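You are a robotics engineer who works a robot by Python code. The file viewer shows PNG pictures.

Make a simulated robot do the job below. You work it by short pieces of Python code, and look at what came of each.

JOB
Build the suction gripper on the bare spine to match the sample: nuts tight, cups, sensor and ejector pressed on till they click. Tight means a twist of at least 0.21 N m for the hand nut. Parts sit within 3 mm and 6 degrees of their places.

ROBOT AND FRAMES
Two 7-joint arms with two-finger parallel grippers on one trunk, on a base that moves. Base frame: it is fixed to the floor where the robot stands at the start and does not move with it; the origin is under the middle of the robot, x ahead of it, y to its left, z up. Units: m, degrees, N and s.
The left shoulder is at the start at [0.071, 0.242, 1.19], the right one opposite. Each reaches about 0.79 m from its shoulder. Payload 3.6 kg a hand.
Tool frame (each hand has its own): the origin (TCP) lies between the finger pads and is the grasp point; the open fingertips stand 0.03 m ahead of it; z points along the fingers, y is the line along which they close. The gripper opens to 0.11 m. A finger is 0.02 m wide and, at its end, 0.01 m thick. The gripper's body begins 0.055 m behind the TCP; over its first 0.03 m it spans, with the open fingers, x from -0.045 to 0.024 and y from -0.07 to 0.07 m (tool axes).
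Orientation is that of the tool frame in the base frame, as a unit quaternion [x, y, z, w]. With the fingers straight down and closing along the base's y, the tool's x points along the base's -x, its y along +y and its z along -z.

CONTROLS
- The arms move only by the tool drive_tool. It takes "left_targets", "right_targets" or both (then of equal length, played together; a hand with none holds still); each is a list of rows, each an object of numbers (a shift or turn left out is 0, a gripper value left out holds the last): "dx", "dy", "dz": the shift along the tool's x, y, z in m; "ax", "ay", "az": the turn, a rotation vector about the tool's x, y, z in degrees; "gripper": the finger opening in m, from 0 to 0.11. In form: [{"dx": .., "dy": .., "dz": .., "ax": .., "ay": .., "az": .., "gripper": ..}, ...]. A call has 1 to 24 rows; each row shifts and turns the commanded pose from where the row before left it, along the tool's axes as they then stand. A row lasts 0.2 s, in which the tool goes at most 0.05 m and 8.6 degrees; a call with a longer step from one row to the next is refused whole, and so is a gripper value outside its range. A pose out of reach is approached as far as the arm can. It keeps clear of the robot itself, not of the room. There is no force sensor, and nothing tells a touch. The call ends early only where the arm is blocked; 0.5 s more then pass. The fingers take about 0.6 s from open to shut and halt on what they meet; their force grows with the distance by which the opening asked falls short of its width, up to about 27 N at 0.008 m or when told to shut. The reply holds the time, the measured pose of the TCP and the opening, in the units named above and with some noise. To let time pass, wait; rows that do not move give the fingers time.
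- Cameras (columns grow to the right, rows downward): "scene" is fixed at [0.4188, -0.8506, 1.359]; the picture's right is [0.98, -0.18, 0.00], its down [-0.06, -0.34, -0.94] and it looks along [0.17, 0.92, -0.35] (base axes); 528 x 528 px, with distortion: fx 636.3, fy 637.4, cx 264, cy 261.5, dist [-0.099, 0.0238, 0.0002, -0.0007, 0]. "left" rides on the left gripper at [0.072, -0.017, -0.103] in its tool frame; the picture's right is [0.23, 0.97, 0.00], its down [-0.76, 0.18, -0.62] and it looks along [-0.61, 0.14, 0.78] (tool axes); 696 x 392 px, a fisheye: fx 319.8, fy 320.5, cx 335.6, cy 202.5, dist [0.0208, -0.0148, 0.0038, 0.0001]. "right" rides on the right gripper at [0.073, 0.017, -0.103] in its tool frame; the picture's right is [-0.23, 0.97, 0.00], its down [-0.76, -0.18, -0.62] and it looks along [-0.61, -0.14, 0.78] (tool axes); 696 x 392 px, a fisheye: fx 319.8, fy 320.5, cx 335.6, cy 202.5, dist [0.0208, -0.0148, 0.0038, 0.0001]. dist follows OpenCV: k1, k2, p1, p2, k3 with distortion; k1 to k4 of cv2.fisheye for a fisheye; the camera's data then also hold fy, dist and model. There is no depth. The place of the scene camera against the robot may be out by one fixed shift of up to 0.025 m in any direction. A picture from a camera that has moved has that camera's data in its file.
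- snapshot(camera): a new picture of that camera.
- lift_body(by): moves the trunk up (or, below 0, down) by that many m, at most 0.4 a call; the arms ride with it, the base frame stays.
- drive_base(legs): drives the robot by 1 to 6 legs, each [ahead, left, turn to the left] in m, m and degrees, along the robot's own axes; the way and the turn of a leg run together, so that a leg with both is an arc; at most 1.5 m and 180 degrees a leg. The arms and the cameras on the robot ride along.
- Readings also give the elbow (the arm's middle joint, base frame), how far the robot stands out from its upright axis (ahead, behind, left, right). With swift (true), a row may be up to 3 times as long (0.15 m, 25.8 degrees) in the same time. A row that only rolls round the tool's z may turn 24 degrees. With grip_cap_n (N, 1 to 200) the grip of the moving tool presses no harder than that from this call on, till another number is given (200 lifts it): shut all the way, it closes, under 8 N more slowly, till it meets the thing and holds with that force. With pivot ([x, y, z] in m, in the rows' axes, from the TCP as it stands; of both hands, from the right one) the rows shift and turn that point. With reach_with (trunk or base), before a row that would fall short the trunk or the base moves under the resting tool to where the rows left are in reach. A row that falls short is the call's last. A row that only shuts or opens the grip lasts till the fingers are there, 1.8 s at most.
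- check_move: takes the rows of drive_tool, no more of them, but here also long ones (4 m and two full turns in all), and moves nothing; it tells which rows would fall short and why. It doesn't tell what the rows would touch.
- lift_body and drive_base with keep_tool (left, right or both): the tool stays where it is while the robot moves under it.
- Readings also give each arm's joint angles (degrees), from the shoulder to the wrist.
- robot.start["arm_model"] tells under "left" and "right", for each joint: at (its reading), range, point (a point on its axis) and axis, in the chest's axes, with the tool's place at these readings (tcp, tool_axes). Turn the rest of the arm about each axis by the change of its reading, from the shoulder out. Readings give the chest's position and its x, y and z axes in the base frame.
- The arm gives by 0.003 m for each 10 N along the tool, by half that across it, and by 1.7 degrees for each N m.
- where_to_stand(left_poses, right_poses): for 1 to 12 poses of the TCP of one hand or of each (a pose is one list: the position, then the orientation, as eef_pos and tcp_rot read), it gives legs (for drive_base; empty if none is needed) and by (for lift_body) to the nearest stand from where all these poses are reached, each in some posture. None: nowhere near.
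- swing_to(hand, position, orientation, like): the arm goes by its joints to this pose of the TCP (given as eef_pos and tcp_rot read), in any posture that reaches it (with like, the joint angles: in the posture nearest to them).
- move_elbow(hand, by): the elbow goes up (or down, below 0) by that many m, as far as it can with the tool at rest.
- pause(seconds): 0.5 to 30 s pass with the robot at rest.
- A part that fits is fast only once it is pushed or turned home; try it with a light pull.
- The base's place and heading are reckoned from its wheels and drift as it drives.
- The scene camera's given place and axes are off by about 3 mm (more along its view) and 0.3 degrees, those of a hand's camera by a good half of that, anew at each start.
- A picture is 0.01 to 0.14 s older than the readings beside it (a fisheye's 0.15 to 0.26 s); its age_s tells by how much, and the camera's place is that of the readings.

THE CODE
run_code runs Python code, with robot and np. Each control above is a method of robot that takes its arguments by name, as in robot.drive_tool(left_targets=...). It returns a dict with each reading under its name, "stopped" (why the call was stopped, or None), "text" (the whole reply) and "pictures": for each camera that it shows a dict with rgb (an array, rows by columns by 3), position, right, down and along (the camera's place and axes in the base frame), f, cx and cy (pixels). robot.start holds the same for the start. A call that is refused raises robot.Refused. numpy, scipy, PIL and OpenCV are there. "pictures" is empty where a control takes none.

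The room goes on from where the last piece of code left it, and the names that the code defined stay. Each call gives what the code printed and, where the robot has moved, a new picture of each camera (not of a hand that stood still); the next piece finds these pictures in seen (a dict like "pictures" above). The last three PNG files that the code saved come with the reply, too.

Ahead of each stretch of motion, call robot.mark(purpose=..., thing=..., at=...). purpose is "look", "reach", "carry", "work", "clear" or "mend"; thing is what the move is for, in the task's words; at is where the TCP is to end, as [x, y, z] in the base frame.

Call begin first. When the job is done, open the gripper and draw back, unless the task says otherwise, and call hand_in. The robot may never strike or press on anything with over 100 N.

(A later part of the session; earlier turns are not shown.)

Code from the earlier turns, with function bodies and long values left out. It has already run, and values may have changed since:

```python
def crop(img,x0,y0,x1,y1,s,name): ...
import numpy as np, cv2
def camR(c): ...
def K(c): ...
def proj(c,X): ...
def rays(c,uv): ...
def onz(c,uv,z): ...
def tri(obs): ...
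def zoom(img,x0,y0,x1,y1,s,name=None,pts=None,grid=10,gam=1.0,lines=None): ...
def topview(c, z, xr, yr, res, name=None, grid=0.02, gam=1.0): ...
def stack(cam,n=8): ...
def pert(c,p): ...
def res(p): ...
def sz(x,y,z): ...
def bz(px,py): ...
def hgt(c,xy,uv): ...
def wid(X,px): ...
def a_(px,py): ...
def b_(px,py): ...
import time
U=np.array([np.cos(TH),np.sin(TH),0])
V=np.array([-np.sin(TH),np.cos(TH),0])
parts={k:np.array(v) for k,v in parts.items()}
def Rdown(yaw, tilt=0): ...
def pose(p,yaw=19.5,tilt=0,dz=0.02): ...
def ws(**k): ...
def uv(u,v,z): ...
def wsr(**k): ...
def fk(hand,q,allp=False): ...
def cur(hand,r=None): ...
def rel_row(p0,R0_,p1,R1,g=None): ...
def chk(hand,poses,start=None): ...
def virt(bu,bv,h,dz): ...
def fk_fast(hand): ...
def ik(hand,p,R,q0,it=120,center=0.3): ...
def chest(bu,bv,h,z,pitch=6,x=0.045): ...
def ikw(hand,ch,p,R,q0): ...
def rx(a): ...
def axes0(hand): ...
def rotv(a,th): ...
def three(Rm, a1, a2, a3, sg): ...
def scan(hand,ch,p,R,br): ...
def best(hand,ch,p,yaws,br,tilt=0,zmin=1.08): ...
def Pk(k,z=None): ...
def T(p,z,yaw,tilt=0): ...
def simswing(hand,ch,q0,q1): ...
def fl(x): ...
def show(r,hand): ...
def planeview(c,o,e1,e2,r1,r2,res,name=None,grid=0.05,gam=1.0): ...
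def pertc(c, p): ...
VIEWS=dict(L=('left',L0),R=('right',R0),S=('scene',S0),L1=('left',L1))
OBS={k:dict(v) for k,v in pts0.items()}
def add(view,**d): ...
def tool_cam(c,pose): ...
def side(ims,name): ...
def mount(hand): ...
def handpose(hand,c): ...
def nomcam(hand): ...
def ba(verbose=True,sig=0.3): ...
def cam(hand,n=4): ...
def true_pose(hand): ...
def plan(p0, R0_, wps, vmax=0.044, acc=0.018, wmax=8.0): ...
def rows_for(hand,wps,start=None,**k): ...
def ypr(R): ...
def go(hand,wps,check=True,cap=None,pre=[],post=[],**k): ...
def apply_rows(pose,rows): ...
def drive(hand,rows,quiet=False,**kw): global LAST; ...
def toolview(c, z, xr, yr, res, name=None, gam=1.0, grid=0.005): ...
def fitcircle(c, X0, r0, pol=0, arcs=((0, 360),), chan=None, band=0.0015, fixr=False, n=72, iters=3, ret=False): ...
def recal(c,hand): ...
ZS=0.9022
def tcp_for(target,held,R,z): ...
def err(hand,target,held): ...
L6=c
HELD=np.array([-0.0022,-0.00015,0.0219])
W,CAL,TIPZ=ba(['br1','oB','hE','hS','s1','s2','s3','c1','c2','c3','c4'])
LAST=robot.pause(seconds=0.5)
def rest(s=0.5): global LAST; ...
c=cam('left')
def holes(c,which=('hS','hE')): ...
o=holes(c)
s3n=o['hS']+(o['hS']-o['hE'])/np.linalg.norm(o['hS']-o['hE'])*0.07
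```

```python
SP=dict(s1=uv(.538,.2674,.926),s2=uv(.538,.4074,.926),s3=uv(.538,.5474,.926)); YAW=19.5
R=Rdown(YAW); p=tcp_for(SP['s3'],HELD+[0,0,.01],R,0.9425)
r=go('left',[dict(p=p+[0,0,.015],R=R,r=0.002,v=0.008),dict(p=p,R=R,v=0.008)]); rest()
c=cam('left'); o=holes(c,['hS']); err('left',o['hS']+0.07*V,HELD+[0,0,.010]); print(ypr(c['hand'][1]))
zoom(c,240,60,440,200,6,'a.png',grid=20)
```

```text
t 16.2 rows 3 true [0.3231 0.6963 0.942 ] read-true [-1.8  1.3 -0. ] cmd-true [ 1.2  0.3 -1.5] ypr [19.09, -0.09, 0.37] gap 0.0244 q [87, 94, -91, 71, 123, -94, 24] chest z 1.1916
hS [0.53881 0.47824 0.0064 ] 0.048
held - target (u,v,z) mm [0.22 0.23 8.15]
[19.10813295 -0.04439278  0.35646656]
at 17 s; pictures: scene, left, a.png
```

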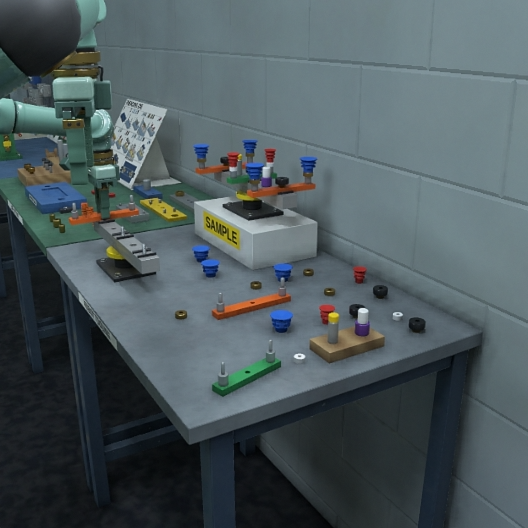

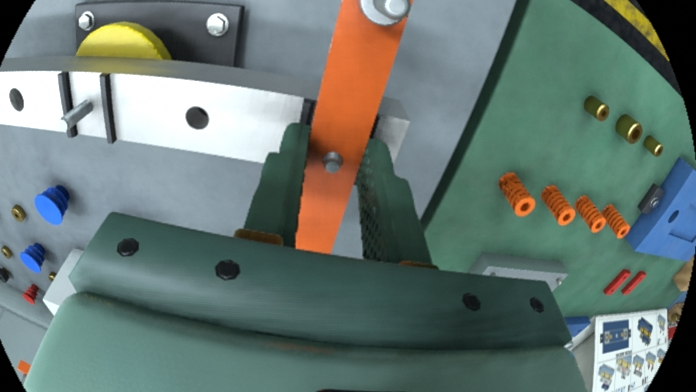

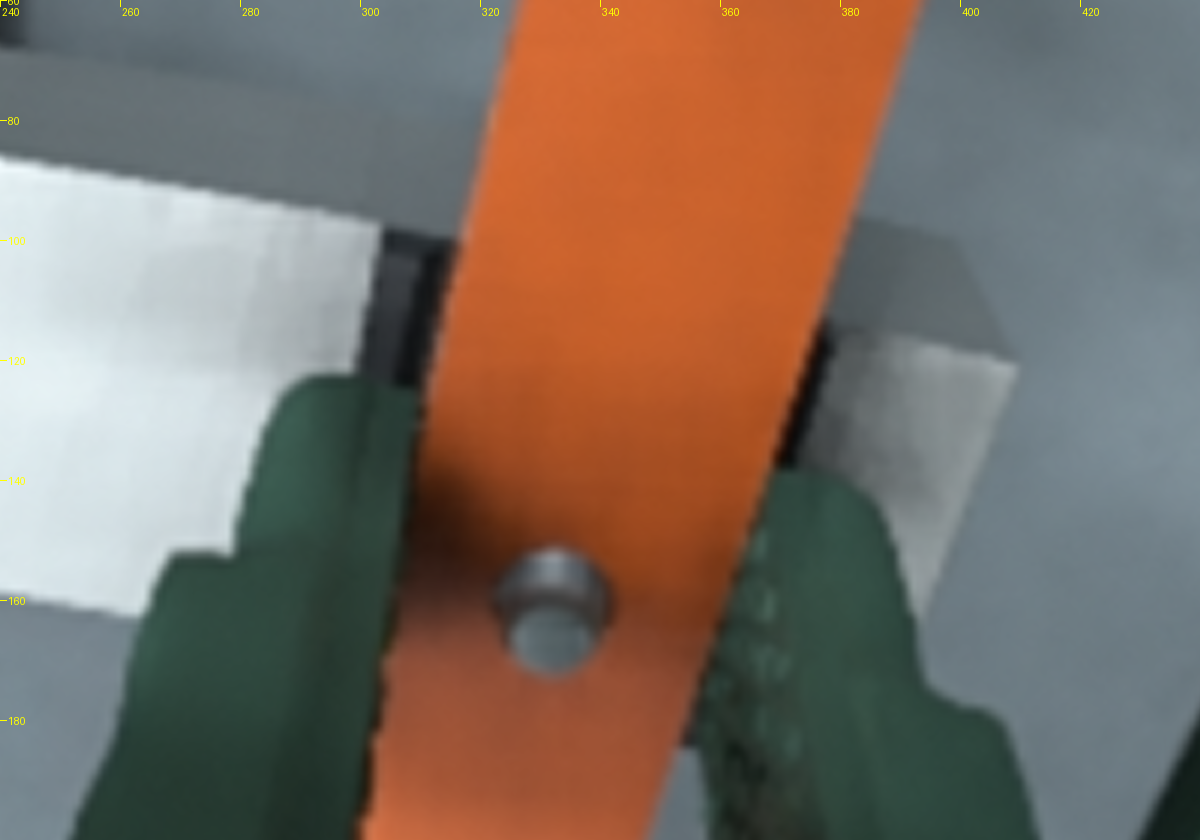

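```python
p0,R0_=true_pose('left')
r=go('left',[dict(p=p0+[0,0,-0.009]-0.0002*V,R=Rdown(19.4),v=0.005)]); rest()
c=cam('left'); o=holes(c,['hS']); err('left',o['hS']+0.07*V,HELD+[0,0,.010]); print(ypr(c['hand'][1]))
zoom(c,240,60,440,200,6,'a.png',grid=20)
```

```text
t 17.6 rows 3 true [0.3216 0.6961 0.9357] read-true [ 1.   0.3 -0.2] cmd-true [ 2.8  0.2 -4.2] ypr [19.63, 0.04, -0.2] gap 0.0244 q [86, 94, -92, 70, 123, -92, 23] chest z 1.1917
hS [0.53685 0.47881 0.00636] 0.05
held - target (u,v,z) mm [ 0.9  -0.31  1.48]
[19.63030688 -0.03907214 -0.22354858]
at 18 s; pictures: scene, left, a.png
```

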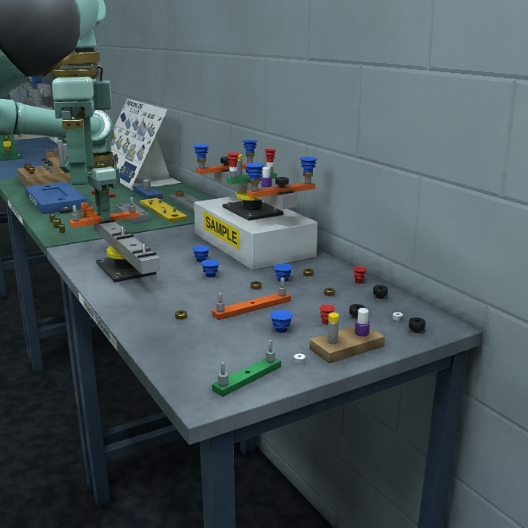

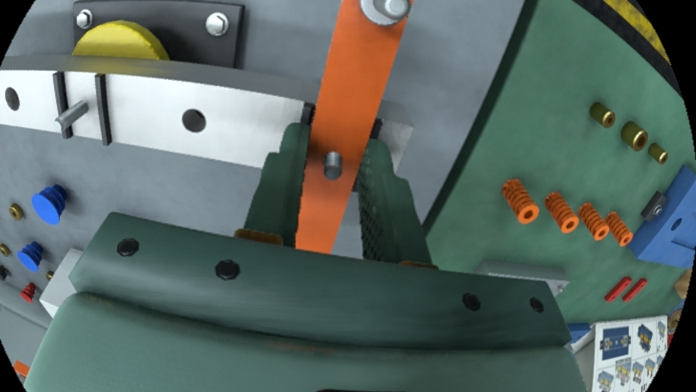

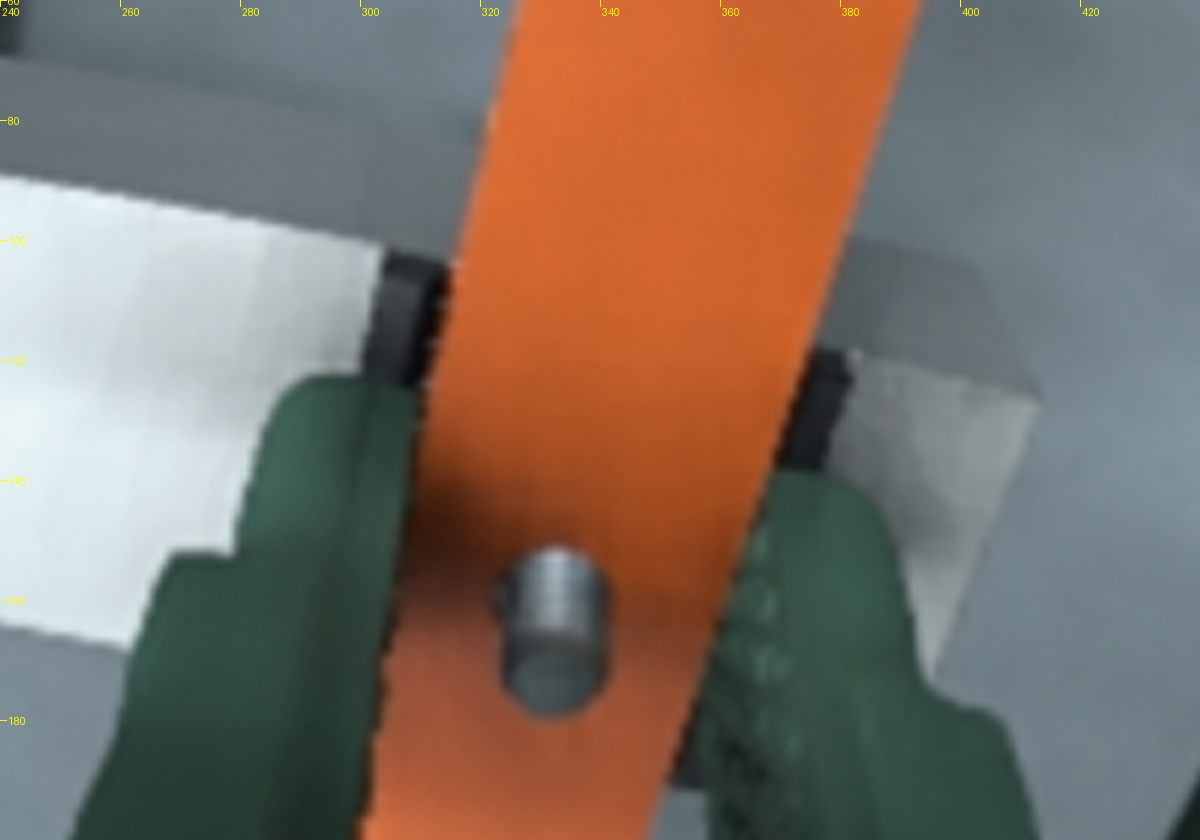

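```python
def studh(c,z0):
    # fit the stud's tip in the picture: print height of tip over plane
    pass
p0,R0_=true_pose('left')
robot.mark(purpose='clear',thing='orange bar',at=fl(p0+[0,0,.045]))
r=drive('left',[dict(gripper=0.042,dz=-0.003),dict(gripper=0.042)]); rest()
c=cam('left'); L9=c; o=holes(c,['hS'])
zoom(c,240,0,440,240,5,'a.png',grid=20)
s=o['hS']+0.07*V
planeview(c,np.array([0,0,ZS+.010]),-V,U,(-.58,-.51),(.45,.60),0.00016,'b.png',0.01)
```

```text
t 18.9 rows 2 true [0.3227 0.696  0.9357] read-true [0.6 0.3 0. ] cmd-true [ 1.7  0.3 -1.2] ypr [19.66, -0.12, -0.25] gap 0.0427 q [86, 94, -92, 70, 123, -92, 23] chest z 1.1921
hS [0.53755 0.47877 0.00639] 0.05
at 19 s; pictures: scene, left, a.png, b.png
```

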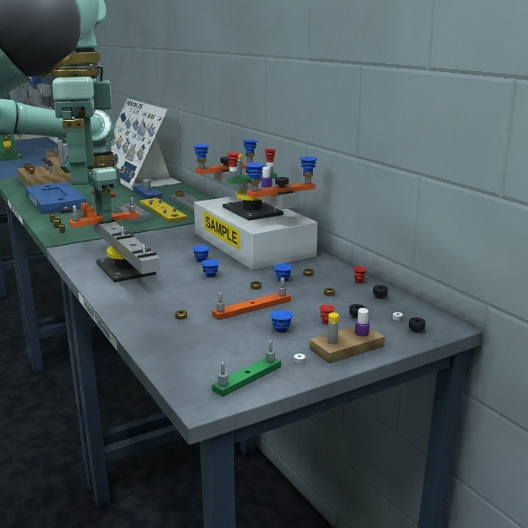

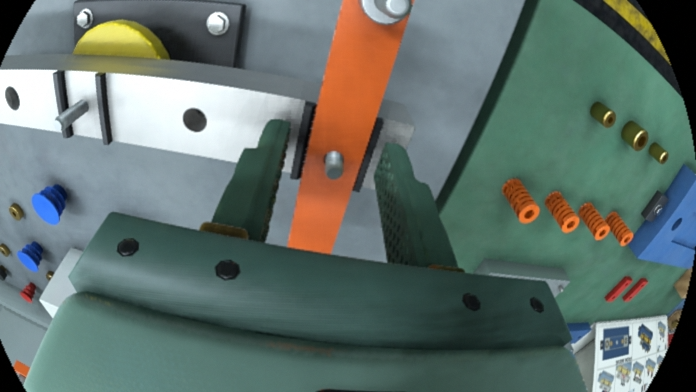

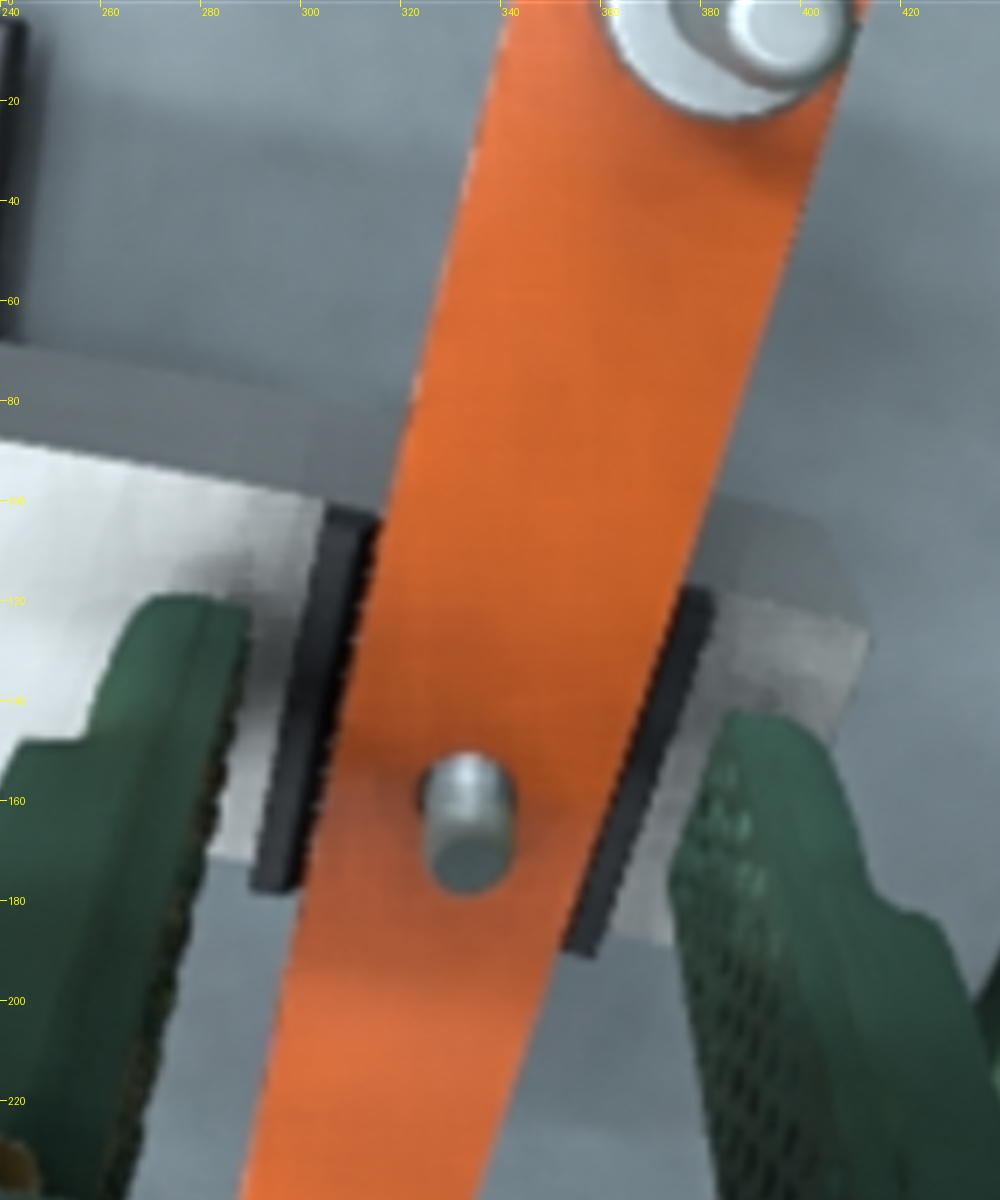

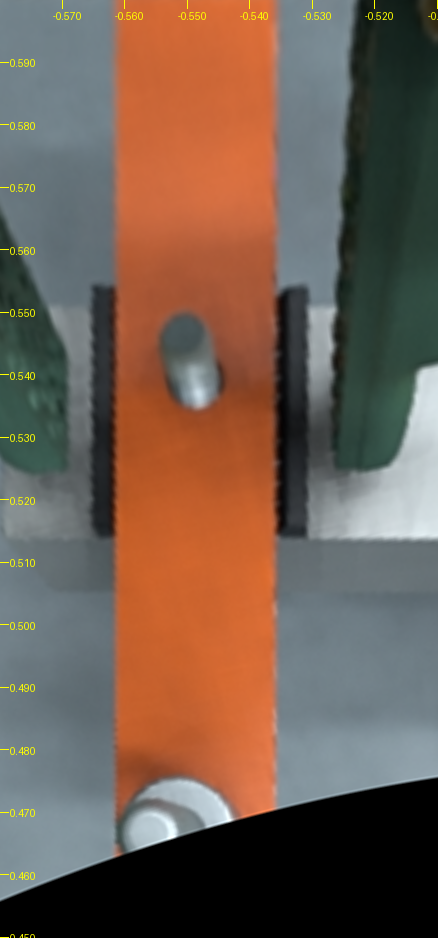

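```python
ZT=0.823; TIPZ=0.0277
p0,R0_=true_pose('left'); d=W['oB+']-W['oB-']; yawB=np.degrees(np.arctan2(d[1],d[0])); print(yawB)
pg=np.array([W['oB'][0],W['oB'][1],ZT+0.0058+TIPZ])
robot.mark(purpose='reach',thing='second orange bar',at=fl(pg))
r=go('left',[dict(p=p0+[0,0,.055],R=R0_,r=0.025,g=0.045),dict(p=pg+[0,0,.115]-0.03*U+0.05*V,r=0.08),dict(p=pg+[0,0,.035],R=Rdown(yawB))]); rest()
c=cam('left'); L10=c
X,rr,e=fitcircle(c,W['oB'],0.0045,1,arcs=((-70,110),),fixr=True); print(X,rr,e,(X-W['oB'])*1000)
zoom(c,220,0,460,260,4,'a.png',grid=20,pts=proj(c,[W['oB'],W['oB+'],W['oB-'],X]))
```

```text
21.296170875195276
t 23.1 rows 16 true [0.6233 0.2915 0.8908] read-true [0.2 1.4 1.2] cmd-true [0.3 0.4 0.2] ypr [21.4, -0.04, -0.11] gap 0.0449 q [86, 30, -86, 53, 113, -98, 74] chest z 1.1916
[0.62367427 0.29384422 0.83505557] 0.0045 0.055266436608974186 [-0.42545812  0.40794096  0.        ]
at 24 s; pictures: scene, left, a.png
```

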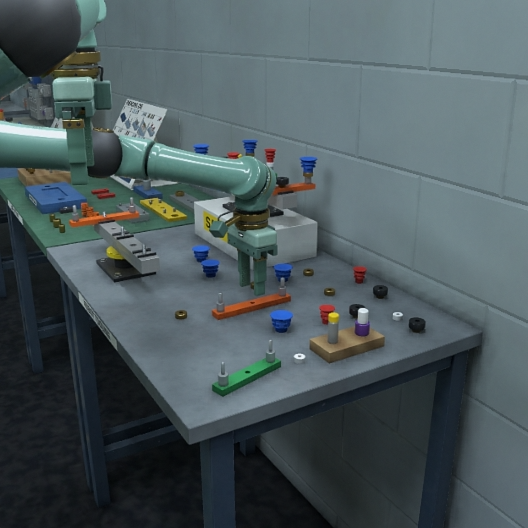

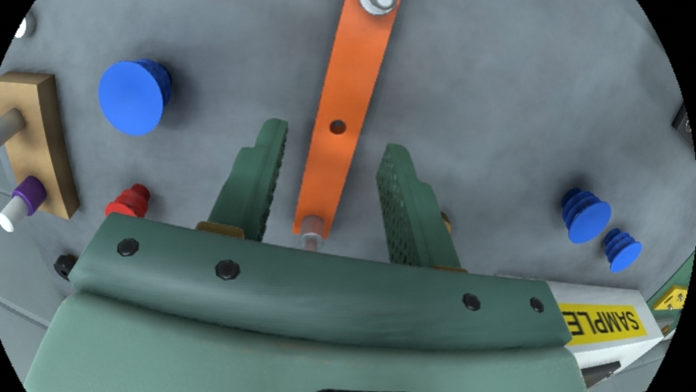

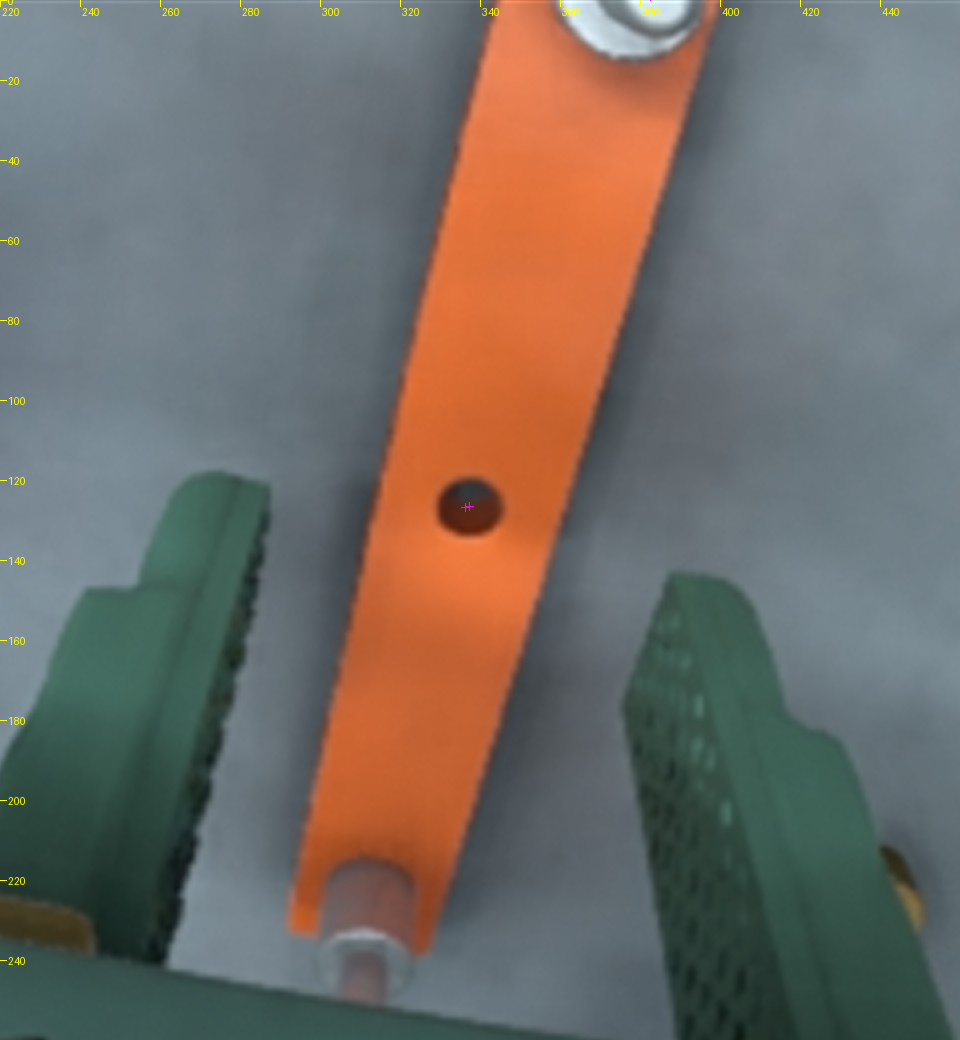

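```python
pg=np.array([X[0],X[1],ZT+0.0058+TIPZ])
r=go('left',[dict(p=pg+[0,0,.012],R=Rdown(yawB),v=0.02),dict(p=pg,R=Rdown(yawB),v=0.012)])
c=cam('left',2); X2,rr,e=fitcircle(c,X,0.0045,1,arcs=((-70,110),),fixr=True,band=0.003); print((X2-X)*1000,e)
if np.linalg.norm(X2-X)<0.003 and e<0.2:
    r=drive('left',[dict(gripper=0.0)])
    c=cam('left'); t=tool_cam(c,c['hand']); zt=c['hand'][0][2]-0.835
    HELD,rr,e=fitcircle(t,[0,0,zt],0.0045,1,band=0.003); print(HELD,rr,e)
    toolview(c,zt,(-.03,.08),(-.03,.03),0.000125,'a.png',grid=0.01)
```

```text
t 24.7 rows 4 true [0.6234 0.2918 0.8567] read-true [-0.3  2.2  0.2] cmd-true [ 0.6  2.5 -0.5] ypr [21.32, 0.11, 0.4] gap 0.0449 q [82, 28, -86, 48, 109, -94, 70] chest z 1.1916
[-0.77295069 -2.45768863  0.        ] 0.05855757090428299
t 25.8 rows 1 true [0.6231 0.2943 0.8582] read-true [-0.3  0.1 -0.6] cmd-true [ 0.9  0.  -2.1] ypr [21.3, 0.15, 0.48] gap 0.0245 q [82, 28, -86, 48, 109, -94, 70] chest z 1.1916
[-0.00121983  0.00001912  0.02323279] 0.004445091045469867 0.07482388935474378
at 26 s; pictures: scene, left, a.png
```

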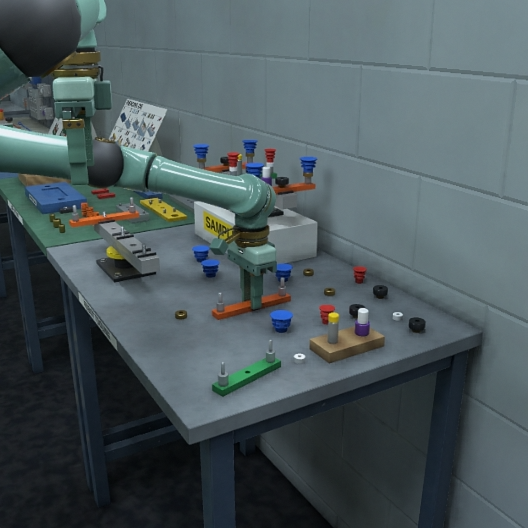

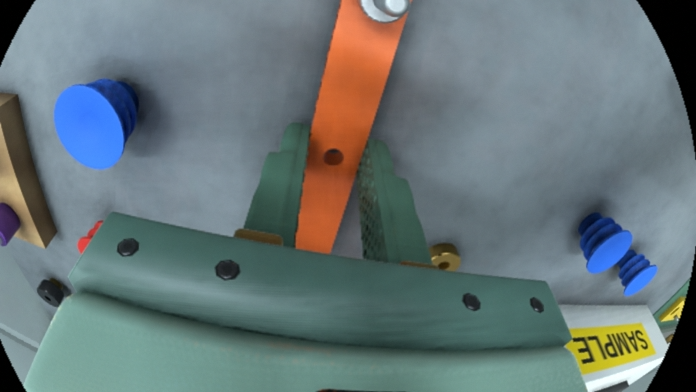

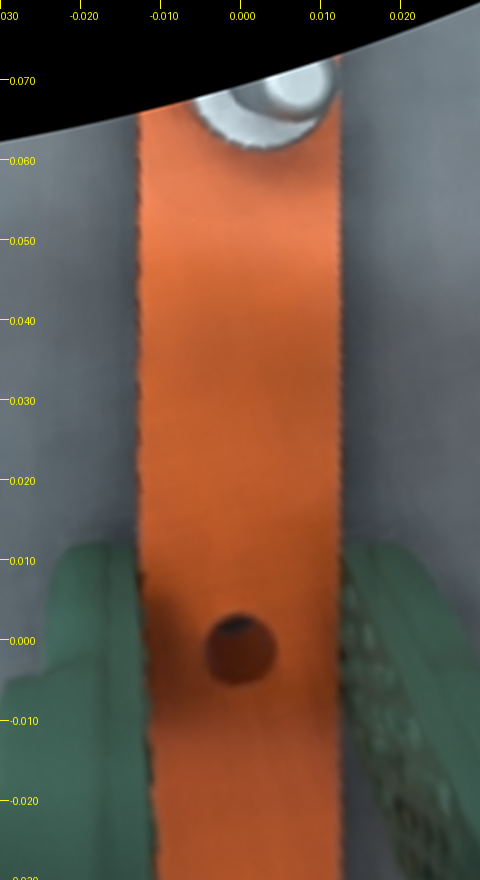

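```python
HB=HELD+[0,0,.012]
p0,R0_=true_pose('left'); R=Rdown(YAW); SP={k:uv(.538,v,.926) for k,v in dict(s1=.268,s2=.408,s3=.548).items()}
p=tcp_for(SP['s1'],HB,R,0.926+HB[2]+0.005)
robot.mark(purpose='carry',thing='second orange bar',at=fl(p-[0,0,.029]))
r=go('left',[dict(p=p0+[0,0,.085],R=R0_,r=0.06),dict(p=p+[0,0,.028]-0.07*V+0.04*U,r=0.05),dict(p=p+[0,0,.024],R=R,r=0.016),dict(p=p,R=R,v=0.012)]); rest()
c=cam('left'); o=holes(c); err('left',o['hE']-0.07*V+[0,0,.024],HB); print(ypr(c['hand'][1]))
planeview(c,np.array([0,0,ZS]),-V,U,(-.45,-.22),(.50,.58),0.00016,'a.png',0.01)
```

```text
t 28.6 rows 12 true [0.4162 0.4343 0.9641] read-true [ 1.6 -0.7 -0.4] cmd-true [ 1.8 -0.9 -1. ] ypr [19.53, 0.09, -0.04] gap 0.0245 q [89, 81, -87, 109, 119, -103, 80] chest z 1.1927
hS [0.53844 0.47911 0.00602] 0.145
hE [0.5382  0.33889 0.00842] 0.053
held - target (u,v,z) mm [0.35 1.27 2.77]
[19.52416131  0.091805   -0.05123659]
at 29 s; pictures: scene, left, a.png
```

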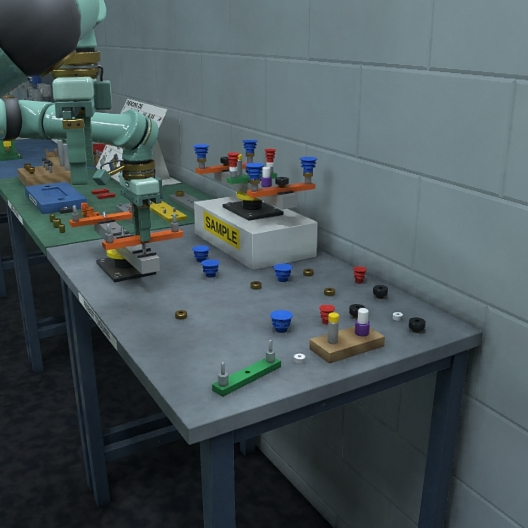

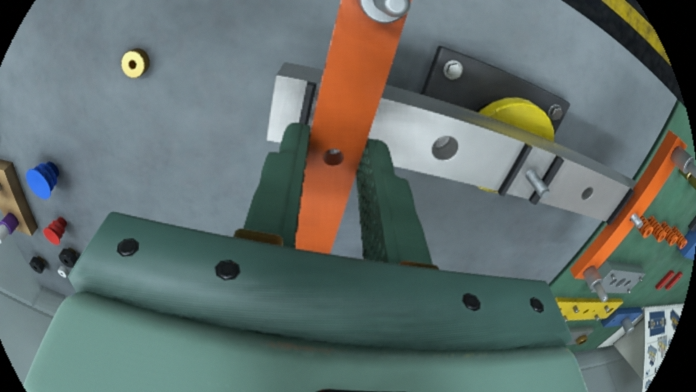

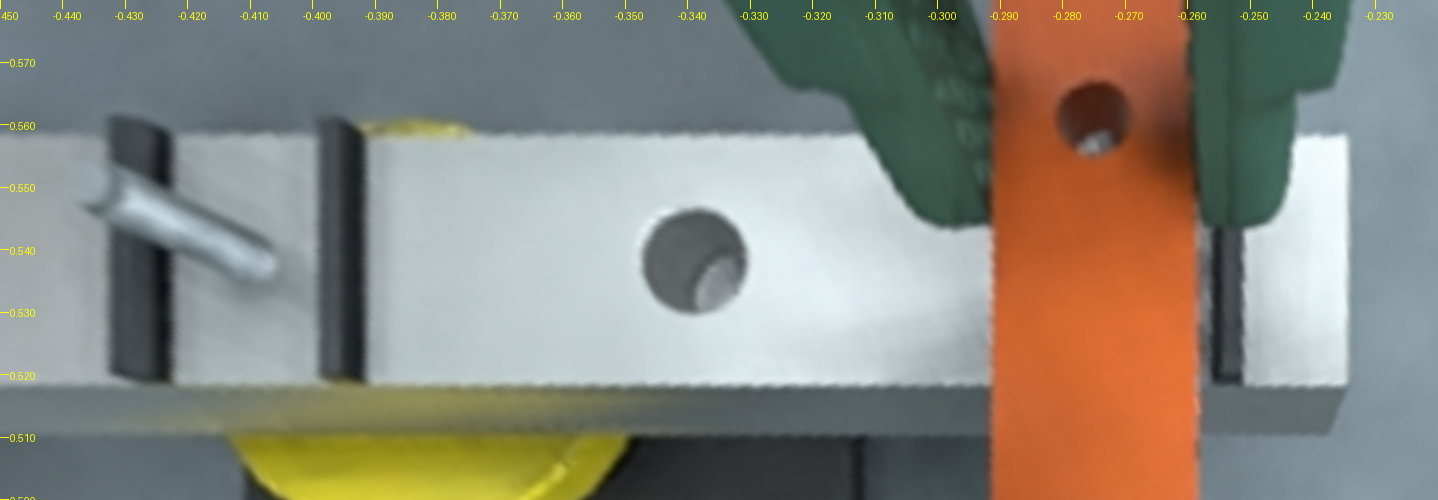

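```python
tg=o['hE']-0.07*V; p0,R0_=true_pose('left'); p=tcp_for(tg,HB,R,ZS+HB[2]+0.008)
r=go('left',[dict(p=[p[0],p[1],p0[2]-0.002],R=R,r=0.001,v=0.004),dict(p=p,R=R,v=0.008)]); rest()
c=cam('left'); o=holes(c,['hE']); e=err('left',o['hE']-0.07*V,HB); print(ypr(c['hand'][1]))
zoom(c,240,60,440,200,5,'a.png',grid=20)
```

```text
t 30.2 rows 4 true [0.4168 0.4321 0.9454] read-true [ 0.9 -0.5  0.3] cmd-true [ 1.3 -0.1 -1.1] ypr [19.52, 0.11, 0.14] gap 0.0245 q [87, 80, -87, 108, 116, -99, 79] chest z 1.1927
hE [0.53816 0.33882 0.00842] 0.097
held - target (u,v,z) mm [ 0.21 -0.5   7.96]
[19.5343369   0.1269192   0.10735854]
at 31 s; pictures: scene, left, a.png
```

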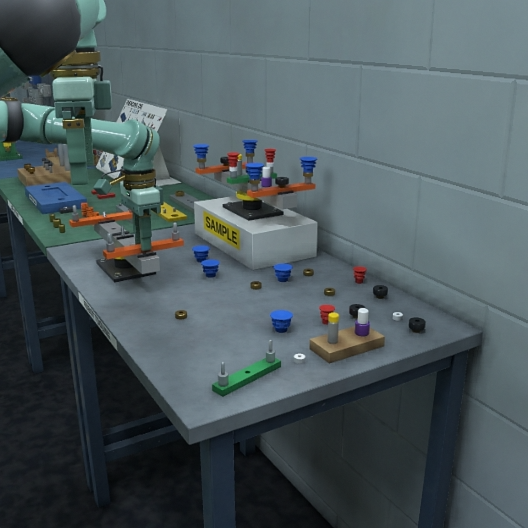

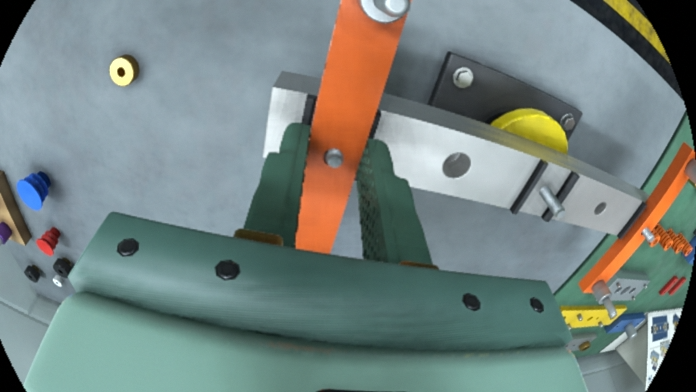

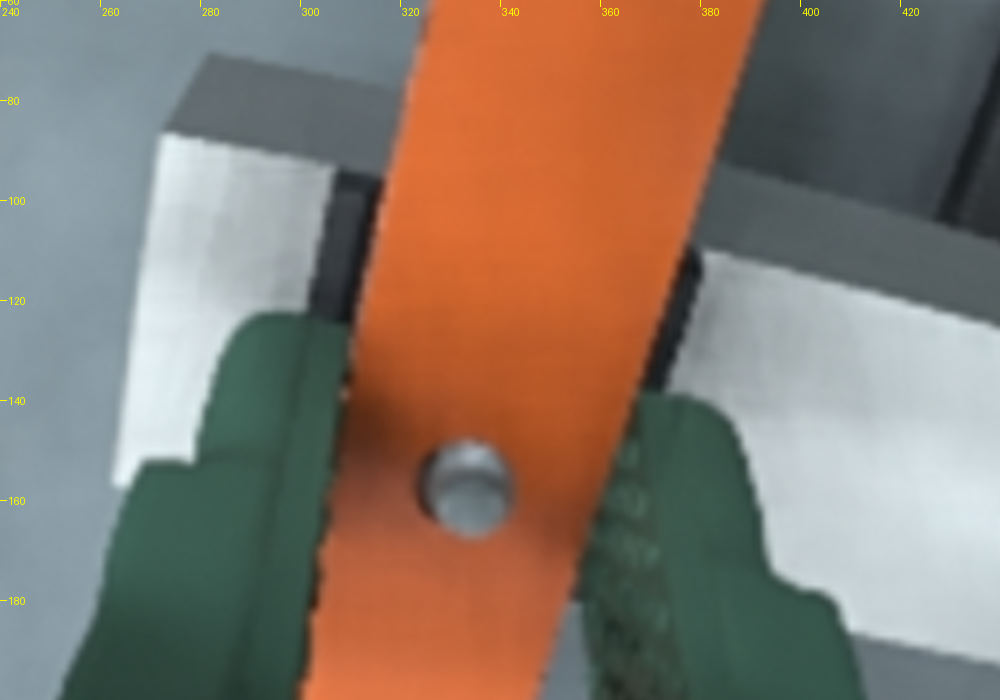

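```python
p0,R0_=true_pose('left')
r=go('left',[dict(p=p0+[0,0,-0.003]+0.0004*V,R=R,v=0.004,r=0.001),dict(p=p0+[0,0,-0.0088]+0.0004*V,R=R,v=0.004)]); rest()
c=cam('left'); o=holes(c,['hE']); e=err('left',o['hE']-0.07*V,HB)
if e[2]<0.0015:
    robot.mark(purpose='clear',thing='second orange bar',at=fl(p0+[0,0,.06]))
    r=drive('left',[dict(gripper=0.042,dz=-0.002),dict(gripper=0.042)])
    c=cam('left')
zoom(c,240,0,440,240,4,'a.png',grid=20)
planeview(c,np.array([0,0,ZS+.012]),-V,U,(-.30,-.23),(.45,.60),0.00016,'b.png',0.01)
```

```text
t 31.5 rows 3 true [0.4176 0.4317 0.9369] read-true [-0.4  1.5  1.6] cmd-true [ 0.2  0.6 -1.4] ypr [19.41, -0.26, -0.2] gap 0.0245 q [86, 80, -88, 108, 115, -98, 78] chest z 1.1928
hE [0.53856 0.33702 0.00837] 0.092
held - target (u,v,z) mm [ 0.27  0.46 -0.59]
t 32.8 rows 2 true [0.4169 0.4318 0.938 ] read-true [ 0.7 -0.2 -0. ] cmd-true [ 1.   0.5 -0.5] ypr [19.46, -0.16, -0.3] gap 0.0424 q [86, 80, -88, 108, 115, -98, 78] chest z 1.1927
at 33 s; pictures: scene, left, a.png, b.png
```

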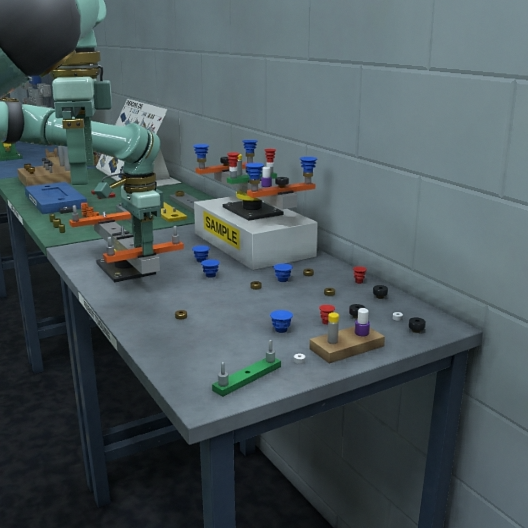

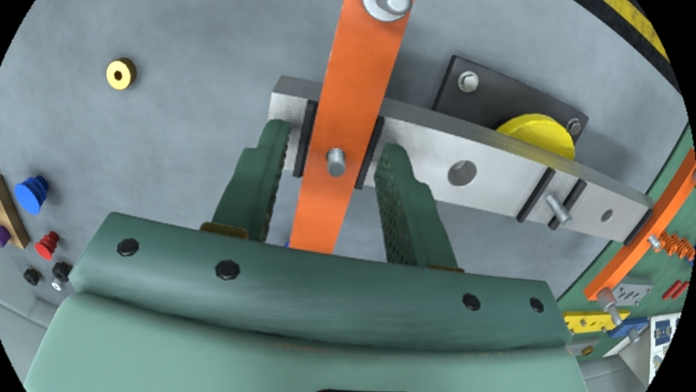

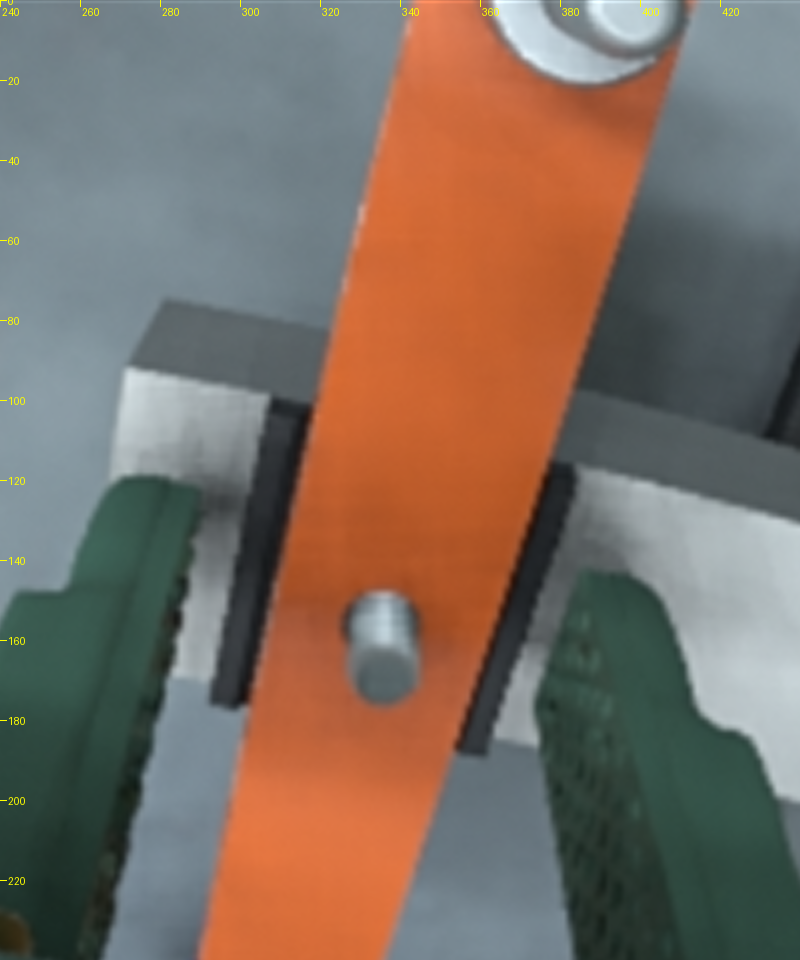

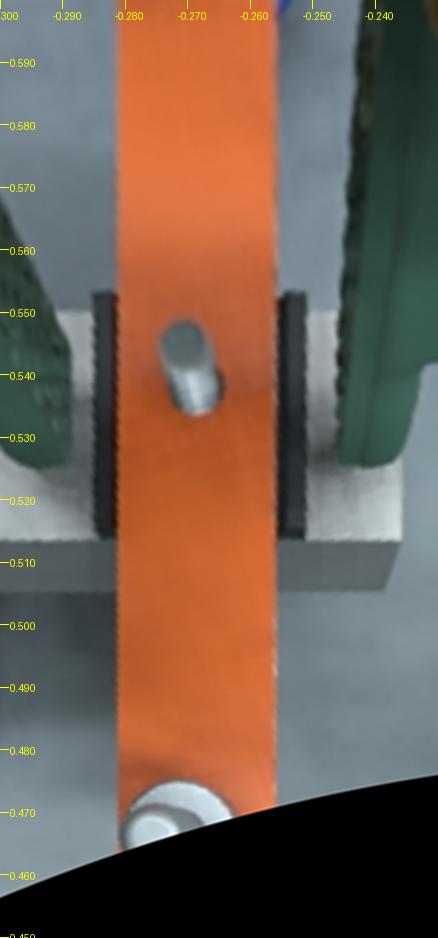

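```python
for k in W:
    if k in parts: parts[k]=W[k].copy()
parts['sen']=parts['sen']+[0.003,0,0]; parts['ej']=parts['ej']+[0.003,0,0]
for k,v in parts.items(): print(k,np.round([v@U,v@V,v[2]],3),end='; ')
Y=[-90,-60,-30,0,30,60,90]
TG=dict(s1n=(uv(.466,.268,1.0),Y,0),s1=(uv(.538,.268,.975),[0],0),s2=(uv(.538,.408,.96),[0],0),s3=(uv(.538,.548,.95),[0,45,90],0),s3f=(uv(.61,.548,.96),Y,0),
 n2=(Pk('n2'),[-10,0,10],0),n3=(Pk('n3'),[-30,0],0),r2=(Pk('r2',.868),[0],10),w1=(Pk('w1',.853),Y,0),br3=(Pk('br3',.853),[90,0],0),bC=(Pk('bC',.868),[0],0),sen=(Pk('sen',.95),Y,0),g=(Pk('g',.857),[15],0),g2=(Pk('g',.90),[15],0),br1=(Pk('br1',.853),Y,0),br1b=(Pk('br1',.89),Y,0))
res_=[]
for h in(40,50,60,70):
  for us,vs,z in[(u,v,z) for u in(.43,.455,.48) for v in(-.01,.015,.04) for z in(1.27,1.30,1.33,1.36)]:
    sy=-.242; c_,s_=np.cos(np.radians(h)),np.sin(np.radians(h))
    bu=us-.065*c_+sy*s_; bv=vs-.065*s_-sy*c_
    if bu>0.25: continue
    ch=chest(bu,bv,h,z); ms=[]
    for n,(p,ys,tl) in TG.items():
        b=best('right',ch,p,ys,1,tl); ms.append(-99 if b is None else b[0][0])
        if ms[-1]<0: break
    if min(ms)>0: res_.append((min(ms),h,us,vs,z,float(round(bu,3)),float(round(bv,3)),np.round(ms).astype(int).tolist()))
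res_.sort(key=lambda r:-r[0]); print(); print(list(TG))
for r_ in res_[:14]: print(round(r_[0]),r_[1:])
```

```text
oA [0.477 0.051 0.835]; oB [0.686 0.068 0.835]; g [ 0.547 -0.164  0.835]; br1 [0.547 0.101 0.833]; br2 [0.745 0.158 0.833]; br3 [0.887 0.164 0.833]; br4 [0.862 0.048 0.834]; w1 [ 0.65  -0.159  0.833]; w2 [ 0.904 -0.118  0.834]; bA [ 0.685 -0.043  0.854]; bB [0.691 0.269 0.854]; bC [0.715 0.368 0.854]; bD [0.817 0.164 0.854]; r1 [ 0.776 -0.061  0.855]; r2 [0.957 0.069 0.854]; n1 [ 0.842 -0.07   0.845]; n2 [ 0.943 -0.019  0.845]; n3 [ 0.899 -0.176  0.845]; sen [ 0.714 -0.162  0.894]; ej [ 0.776 -0.163  0.887]; 
['s1n', 's1', 's2', 's3', 's3f', 'n2', 'n3', 'r2', 'w1', 'br3', 'bC', 'sen', 'g', 'g2', 'br1', 'br1b']
16 (60, 0.48, 0.015, 1.36, 0.238, 0.08, [21, 21, 36, 22, 26, 45, 41, 40, 18, 43, 41, 39, 30, 29, 16, 18])
15 (60, 0.455, 0.015, 1.36, 0.213, 0.08, [23, 24, 35, 23, 19, 44, 41, 36, 16, 44, 42, 39, 27, 30, 15, 19])
14 (70, 0.48, 0.015, 1.36, 0.23, 0.037, [22, 21, 36, 31, 30, 46, 36, 40, 32, 44, 45, 42, 35, 37, 14, 17])
14 (50, 0.455, 0.04, 1.36, 0.228, 0.146, [18, 19, 31, 21, 25, 41, 39, 36, 22, 44, 39, 39, 26, 29, 14, 18])
14 (50, 0.455, 0.015, 1.36, 0.228, 0.121, [23, 22, 33, 14, 16, 44, 47, 35, 23, 43, 41, 39, 19, 24, 17, 20])
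14 (60, 0.48, 0.04, 1.36, 0.238, 0.105, [18, 17, 34, 29, 33, 47, 40, 38, 24, 43, 40, 40, 35, 40, 14, 16])
13 (70, 0.455, 0.015, 1.36, 0.205, 0.037, [23, 24, 37, 32, 19, 44, 34, 35, 31, 44, 44, 41, 33, 37, 13, 15])
12 (40, 0.455, 0.04, 1.36, 0.25, 0.184, [18, 18, 30, 12, 16, 41, 39, 30, 25, 44, 37, 40, 15, 20, 16, 19])
12 (60, 0.455, 0.04, 1.36, 0.213, 0.105, [18, 20, 33, 30, 34, 41, 38, 39, 13, 45, 40, 39, 34, 29, 12, 14])
11 (70, 0.455, 0.04, 1.36, 0.205, 0.062, [18, 20, 35, 39, 43, 41, 39, 38, 44, 44, 43, 43, 39, 43, 11, 13])
11 (70, 0.48, 0.04, 1.36, 0.23, 0.062, [18, 18, 34, 37, 42, 45, 41, 42, 42, 44, 43, 43, 40, 38, 11, 14])
8 (60, 0.455, 0.04, 1.33, 0.213, 0.105, [11, 21, 33, 32, 37, 51, 42, 41, 34, 43, 40, 34, 37, 35, 8, 13])
8 (70, 0.48, 0.04, 1.33, 0.23, 0.062, [11, 19, 36, 40, 45, 48, 35, 42, 8, 45, 42, 38, 37, 34, 14, 9])
8 (40, 0.455, 0.04, 1.33, 0.25, 0.184, [11, 21, 33, 14, 18, 40, 51, 31, 22, 42, 37, 35, 20, 28, 8, 11])
at 33 s; pictures: none, as the robot has not moved
```

```python
ch=chest(0.225,0.09,60,1.355)
for n,(p,ys,tl) in TG.items():
    b=best('right',ch,p,ys,1,tl); print(n,b[1],np.round(b[0][:8]).astype(int),np.round([b[0][8:11]@U,b[0][8:11]@V,b[0][10]],2))
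p0,_=true_pose('left')
robot.mark(purpose='clear',thing='second orange bar',at=fl(p0+[0,0,.16]))
r=robot.lift_body(by=0.16); LAST=r; print(r['text'])
```

```text
s1n 90 [  21   90   30 -123  133 -143   82 -123] [0.72 0.2  1.31]
s1 0 [  21   88   43 -123  128 -143   76  -47] [0.76 0.13 1.3 ]
s2 0 [  35   84   26 -112   98 -127   76  -64] [0.71 0.21 1.28]
s3 0 [  26   73    3  -92   49 -130   87  -96] [0.6  0.28 1.23]
s3f 30 [  30   74    7  -89   43 -129   87 -137] [0.62 0.27 1.24]
n2 10 [ 49  44  26  98  51 110  91 117] [0.69 0.09 1.14]
n3 0 [ 42  26  34 105  52 122  97 111] [ 0.67 -0.01  1.12]
r2 0 [ 39  59  16 107  60 105  71 131] [0.68 0.17 1.17]
w1 -90 [ 12  38   7 135 107 120 106 156] [0.59 0.12 1.08]
br3 90 [  41   35   61  -59   64 -122   66  131] [ 0.74 -0.02  1.21]
bC 0 [  40   71   39 -107   73 -119   63  -95] [0.73 0.14 1.23]
sen -90 [ 38   1 109 -94 114 117  11 115] [ 0.73 -0.12  1.43]
g 15 [ 31 -21  81 -85 116 133  46 -30] [ 0.71 -0.15  1.28]
g2 15 [ 36 -15  88 -94 124 128  50 -28] [ 0.73 -0.14  1.32]
br1 -90 [ 14 -32  -9  12 125 148 104 -77] [ 0.35 -0.1   1.09]
br1b -90 [ 18 -34  -4   9 133 146 113 -77] [ 0.36 -0.12  1.1 ]
time: 35.3
left_eef_pos: [0.4175, 0.432, 1.0967]
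left_tcp_rot: [-0.168, 0.986, -0.004, -0.002]
left_finger_gap: 0.0424
left_joint angles: [65.6, 72.6, -69.0, 99.3, 115.2, -104.9, 77.9]
left_elbow: [0.1477, 0.5326, 1.3093]
right_eef_pos: [0.3466, 0.041, 1.3491]
right_tcp_rot: [0.0, 1.0, 0.001, -0.002]
right_finger_gap: 0.1101
right_joint angles: [126.9, 5.7, -94.2, 91.6, -89.9, 107.9, -130.2]
right_elbow: [0.297, -0.2418, 1.5282]
trunk travel left (down, up): [-0.465, 0.298]
robot x, y, heading: [-0.0001, -0.0014, -0.1]
stands out: [0.477, 0.27, 0.598, 0.307]
chest position: [0.0154, 0.0, 1.3524]
chest axes: [[0.9992, 0.0, -0.0406], [0.0, 1.0, -0.0004], [0.0406, 0.0003, 0.9992]]
at 35 s; pictures: scene, right, left
```

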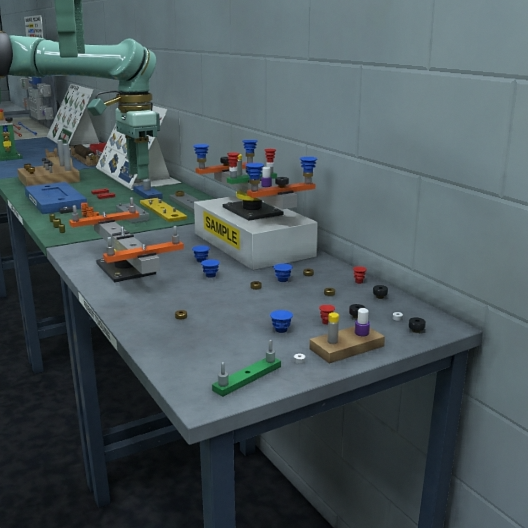

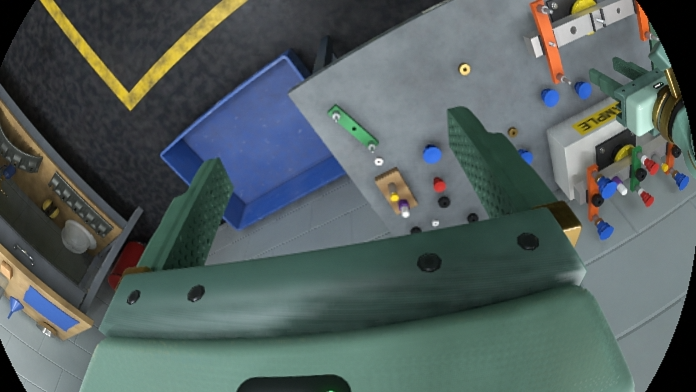

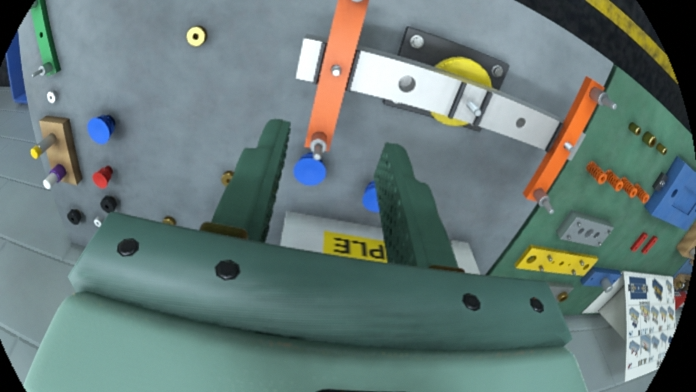

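```python
R3=cam('right',6); L11=cam('left',6)
def ok(hand,seq,start):
    t=chk(hand,seq,start)['text']
    if 'every row' in t: return 'ok'
    import re
    return re.sub(r' \(1 is at the shoulder\)|; another posture.*|; with reach_with.*','',t.split('short: ',1)[1])[:90]
def P3(p,z): return np.array([p[0],p[1],z])
JOBS=dict(g=('g',.857,15,uv(.538,.408,.936),0),n1=('n1',.86,-30,uv(.538,.548,.95),0),n2=('n2',.86,-5,uv(.538,.408,.95),0),n3=('n3',.86,-35,uv(.538,.268,.95),0),
 br1=('br1',.853,-40,uv(.61,.548,.96),0),br3=('br3',.853,0,uv(.466,.548,.96),0),br4=('br4',.853,0,uv(.466,.268,.96),0),w1=('w1',.853,-50,uv(.486,.408,.96),0),r2=('r2',.868,0,uv(.59,.408,.985),0),sen=('sen',.90,-60,uv(.538,.478,.96),0))
def test_stand(bu,bv,h,jobs=JOBS):
    f=virt(bu,bv,h,0); st=cur('right',LAST); out={}
    for n,(k,z,yaw,tg,y2) in jobs.items():
        p=parts[k]; via=uv(.70,.15,1.0)
        seq=[f(uv(.6,.33,1.03),0),f(via,min(yaw,0)/2),f(P3(p,z+.06),yaw),f(P3(p,z),yaw),f(P3(p,z+.05),yaw),f(via,min(yaw,0)/2),f(tg+[0,0,.035],y2),f(tg,y2)]
        out[n]=ok('right',seq,st)
    return out
t0=time.time()
for bu,bv,h in[(.24,.11,60),(.25,.15,50),(.22,.06,70)]:
    print(bu,bv,h)
    for k,v in test_stand(bu,bv,h).items(): print('  ',k,v)
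print(time.time()-t0)
```

```text
0.24 0.11 60
   g row 3, 4, 5, 6 (row 3: joint 3, 5 at its end; short by 0.153 m and 7.0 degrees
   n1 ok
   n2 ok
   n3 ok
   br1 row 3, 4, 5 (row 3: joint 5 at its end; short by 0.053 m and 6.0 degrees
   br3 ok
   br4 ok
   w1 row 4, 5 (row 4: joint 3, 5 at its end; short by 0.058 m and 0.0 degrees
   r2 ok
   sen ok
0.25 0.15 50
   g row 3, 4, 5, 6 (row 3: joint 3, 5 at its end; short by 0.111 m and 5.0 degrees
   n1 ok
   n2 ok
   n3 ok
   br1 row 3, 4, 5 (row 3: joint 3, 5 at its end; short by 0.046 m and 5.0 degrees
   br3 ok
   br4 ok
   w1 row 4 (row 4: joint 3, 5 at its end; short by 0.021 m and 0.0 degrees
   r2 ok
   sen ok
0.22 0.06 70
   g row 3, 4, 5, 6 (row 3: joint 3, 5 at its end; short by 0.15 m and 7.0 degrees
   n1 ok
   n2 ok
   n3 ok
   br1 row 3, 4, 5 (row 3: joint 5 at its end; short by 0.035 m and 4.0 degrees
   br3 ok
   br4 ok
   w1 row 3, 4, 5 (row 3: joint 3, 5 at its end; short by 0.03 m and 2.0 degrees
   r2 ok
   sen ok
16.646496295928955
at 35 s; pictures: scene
```

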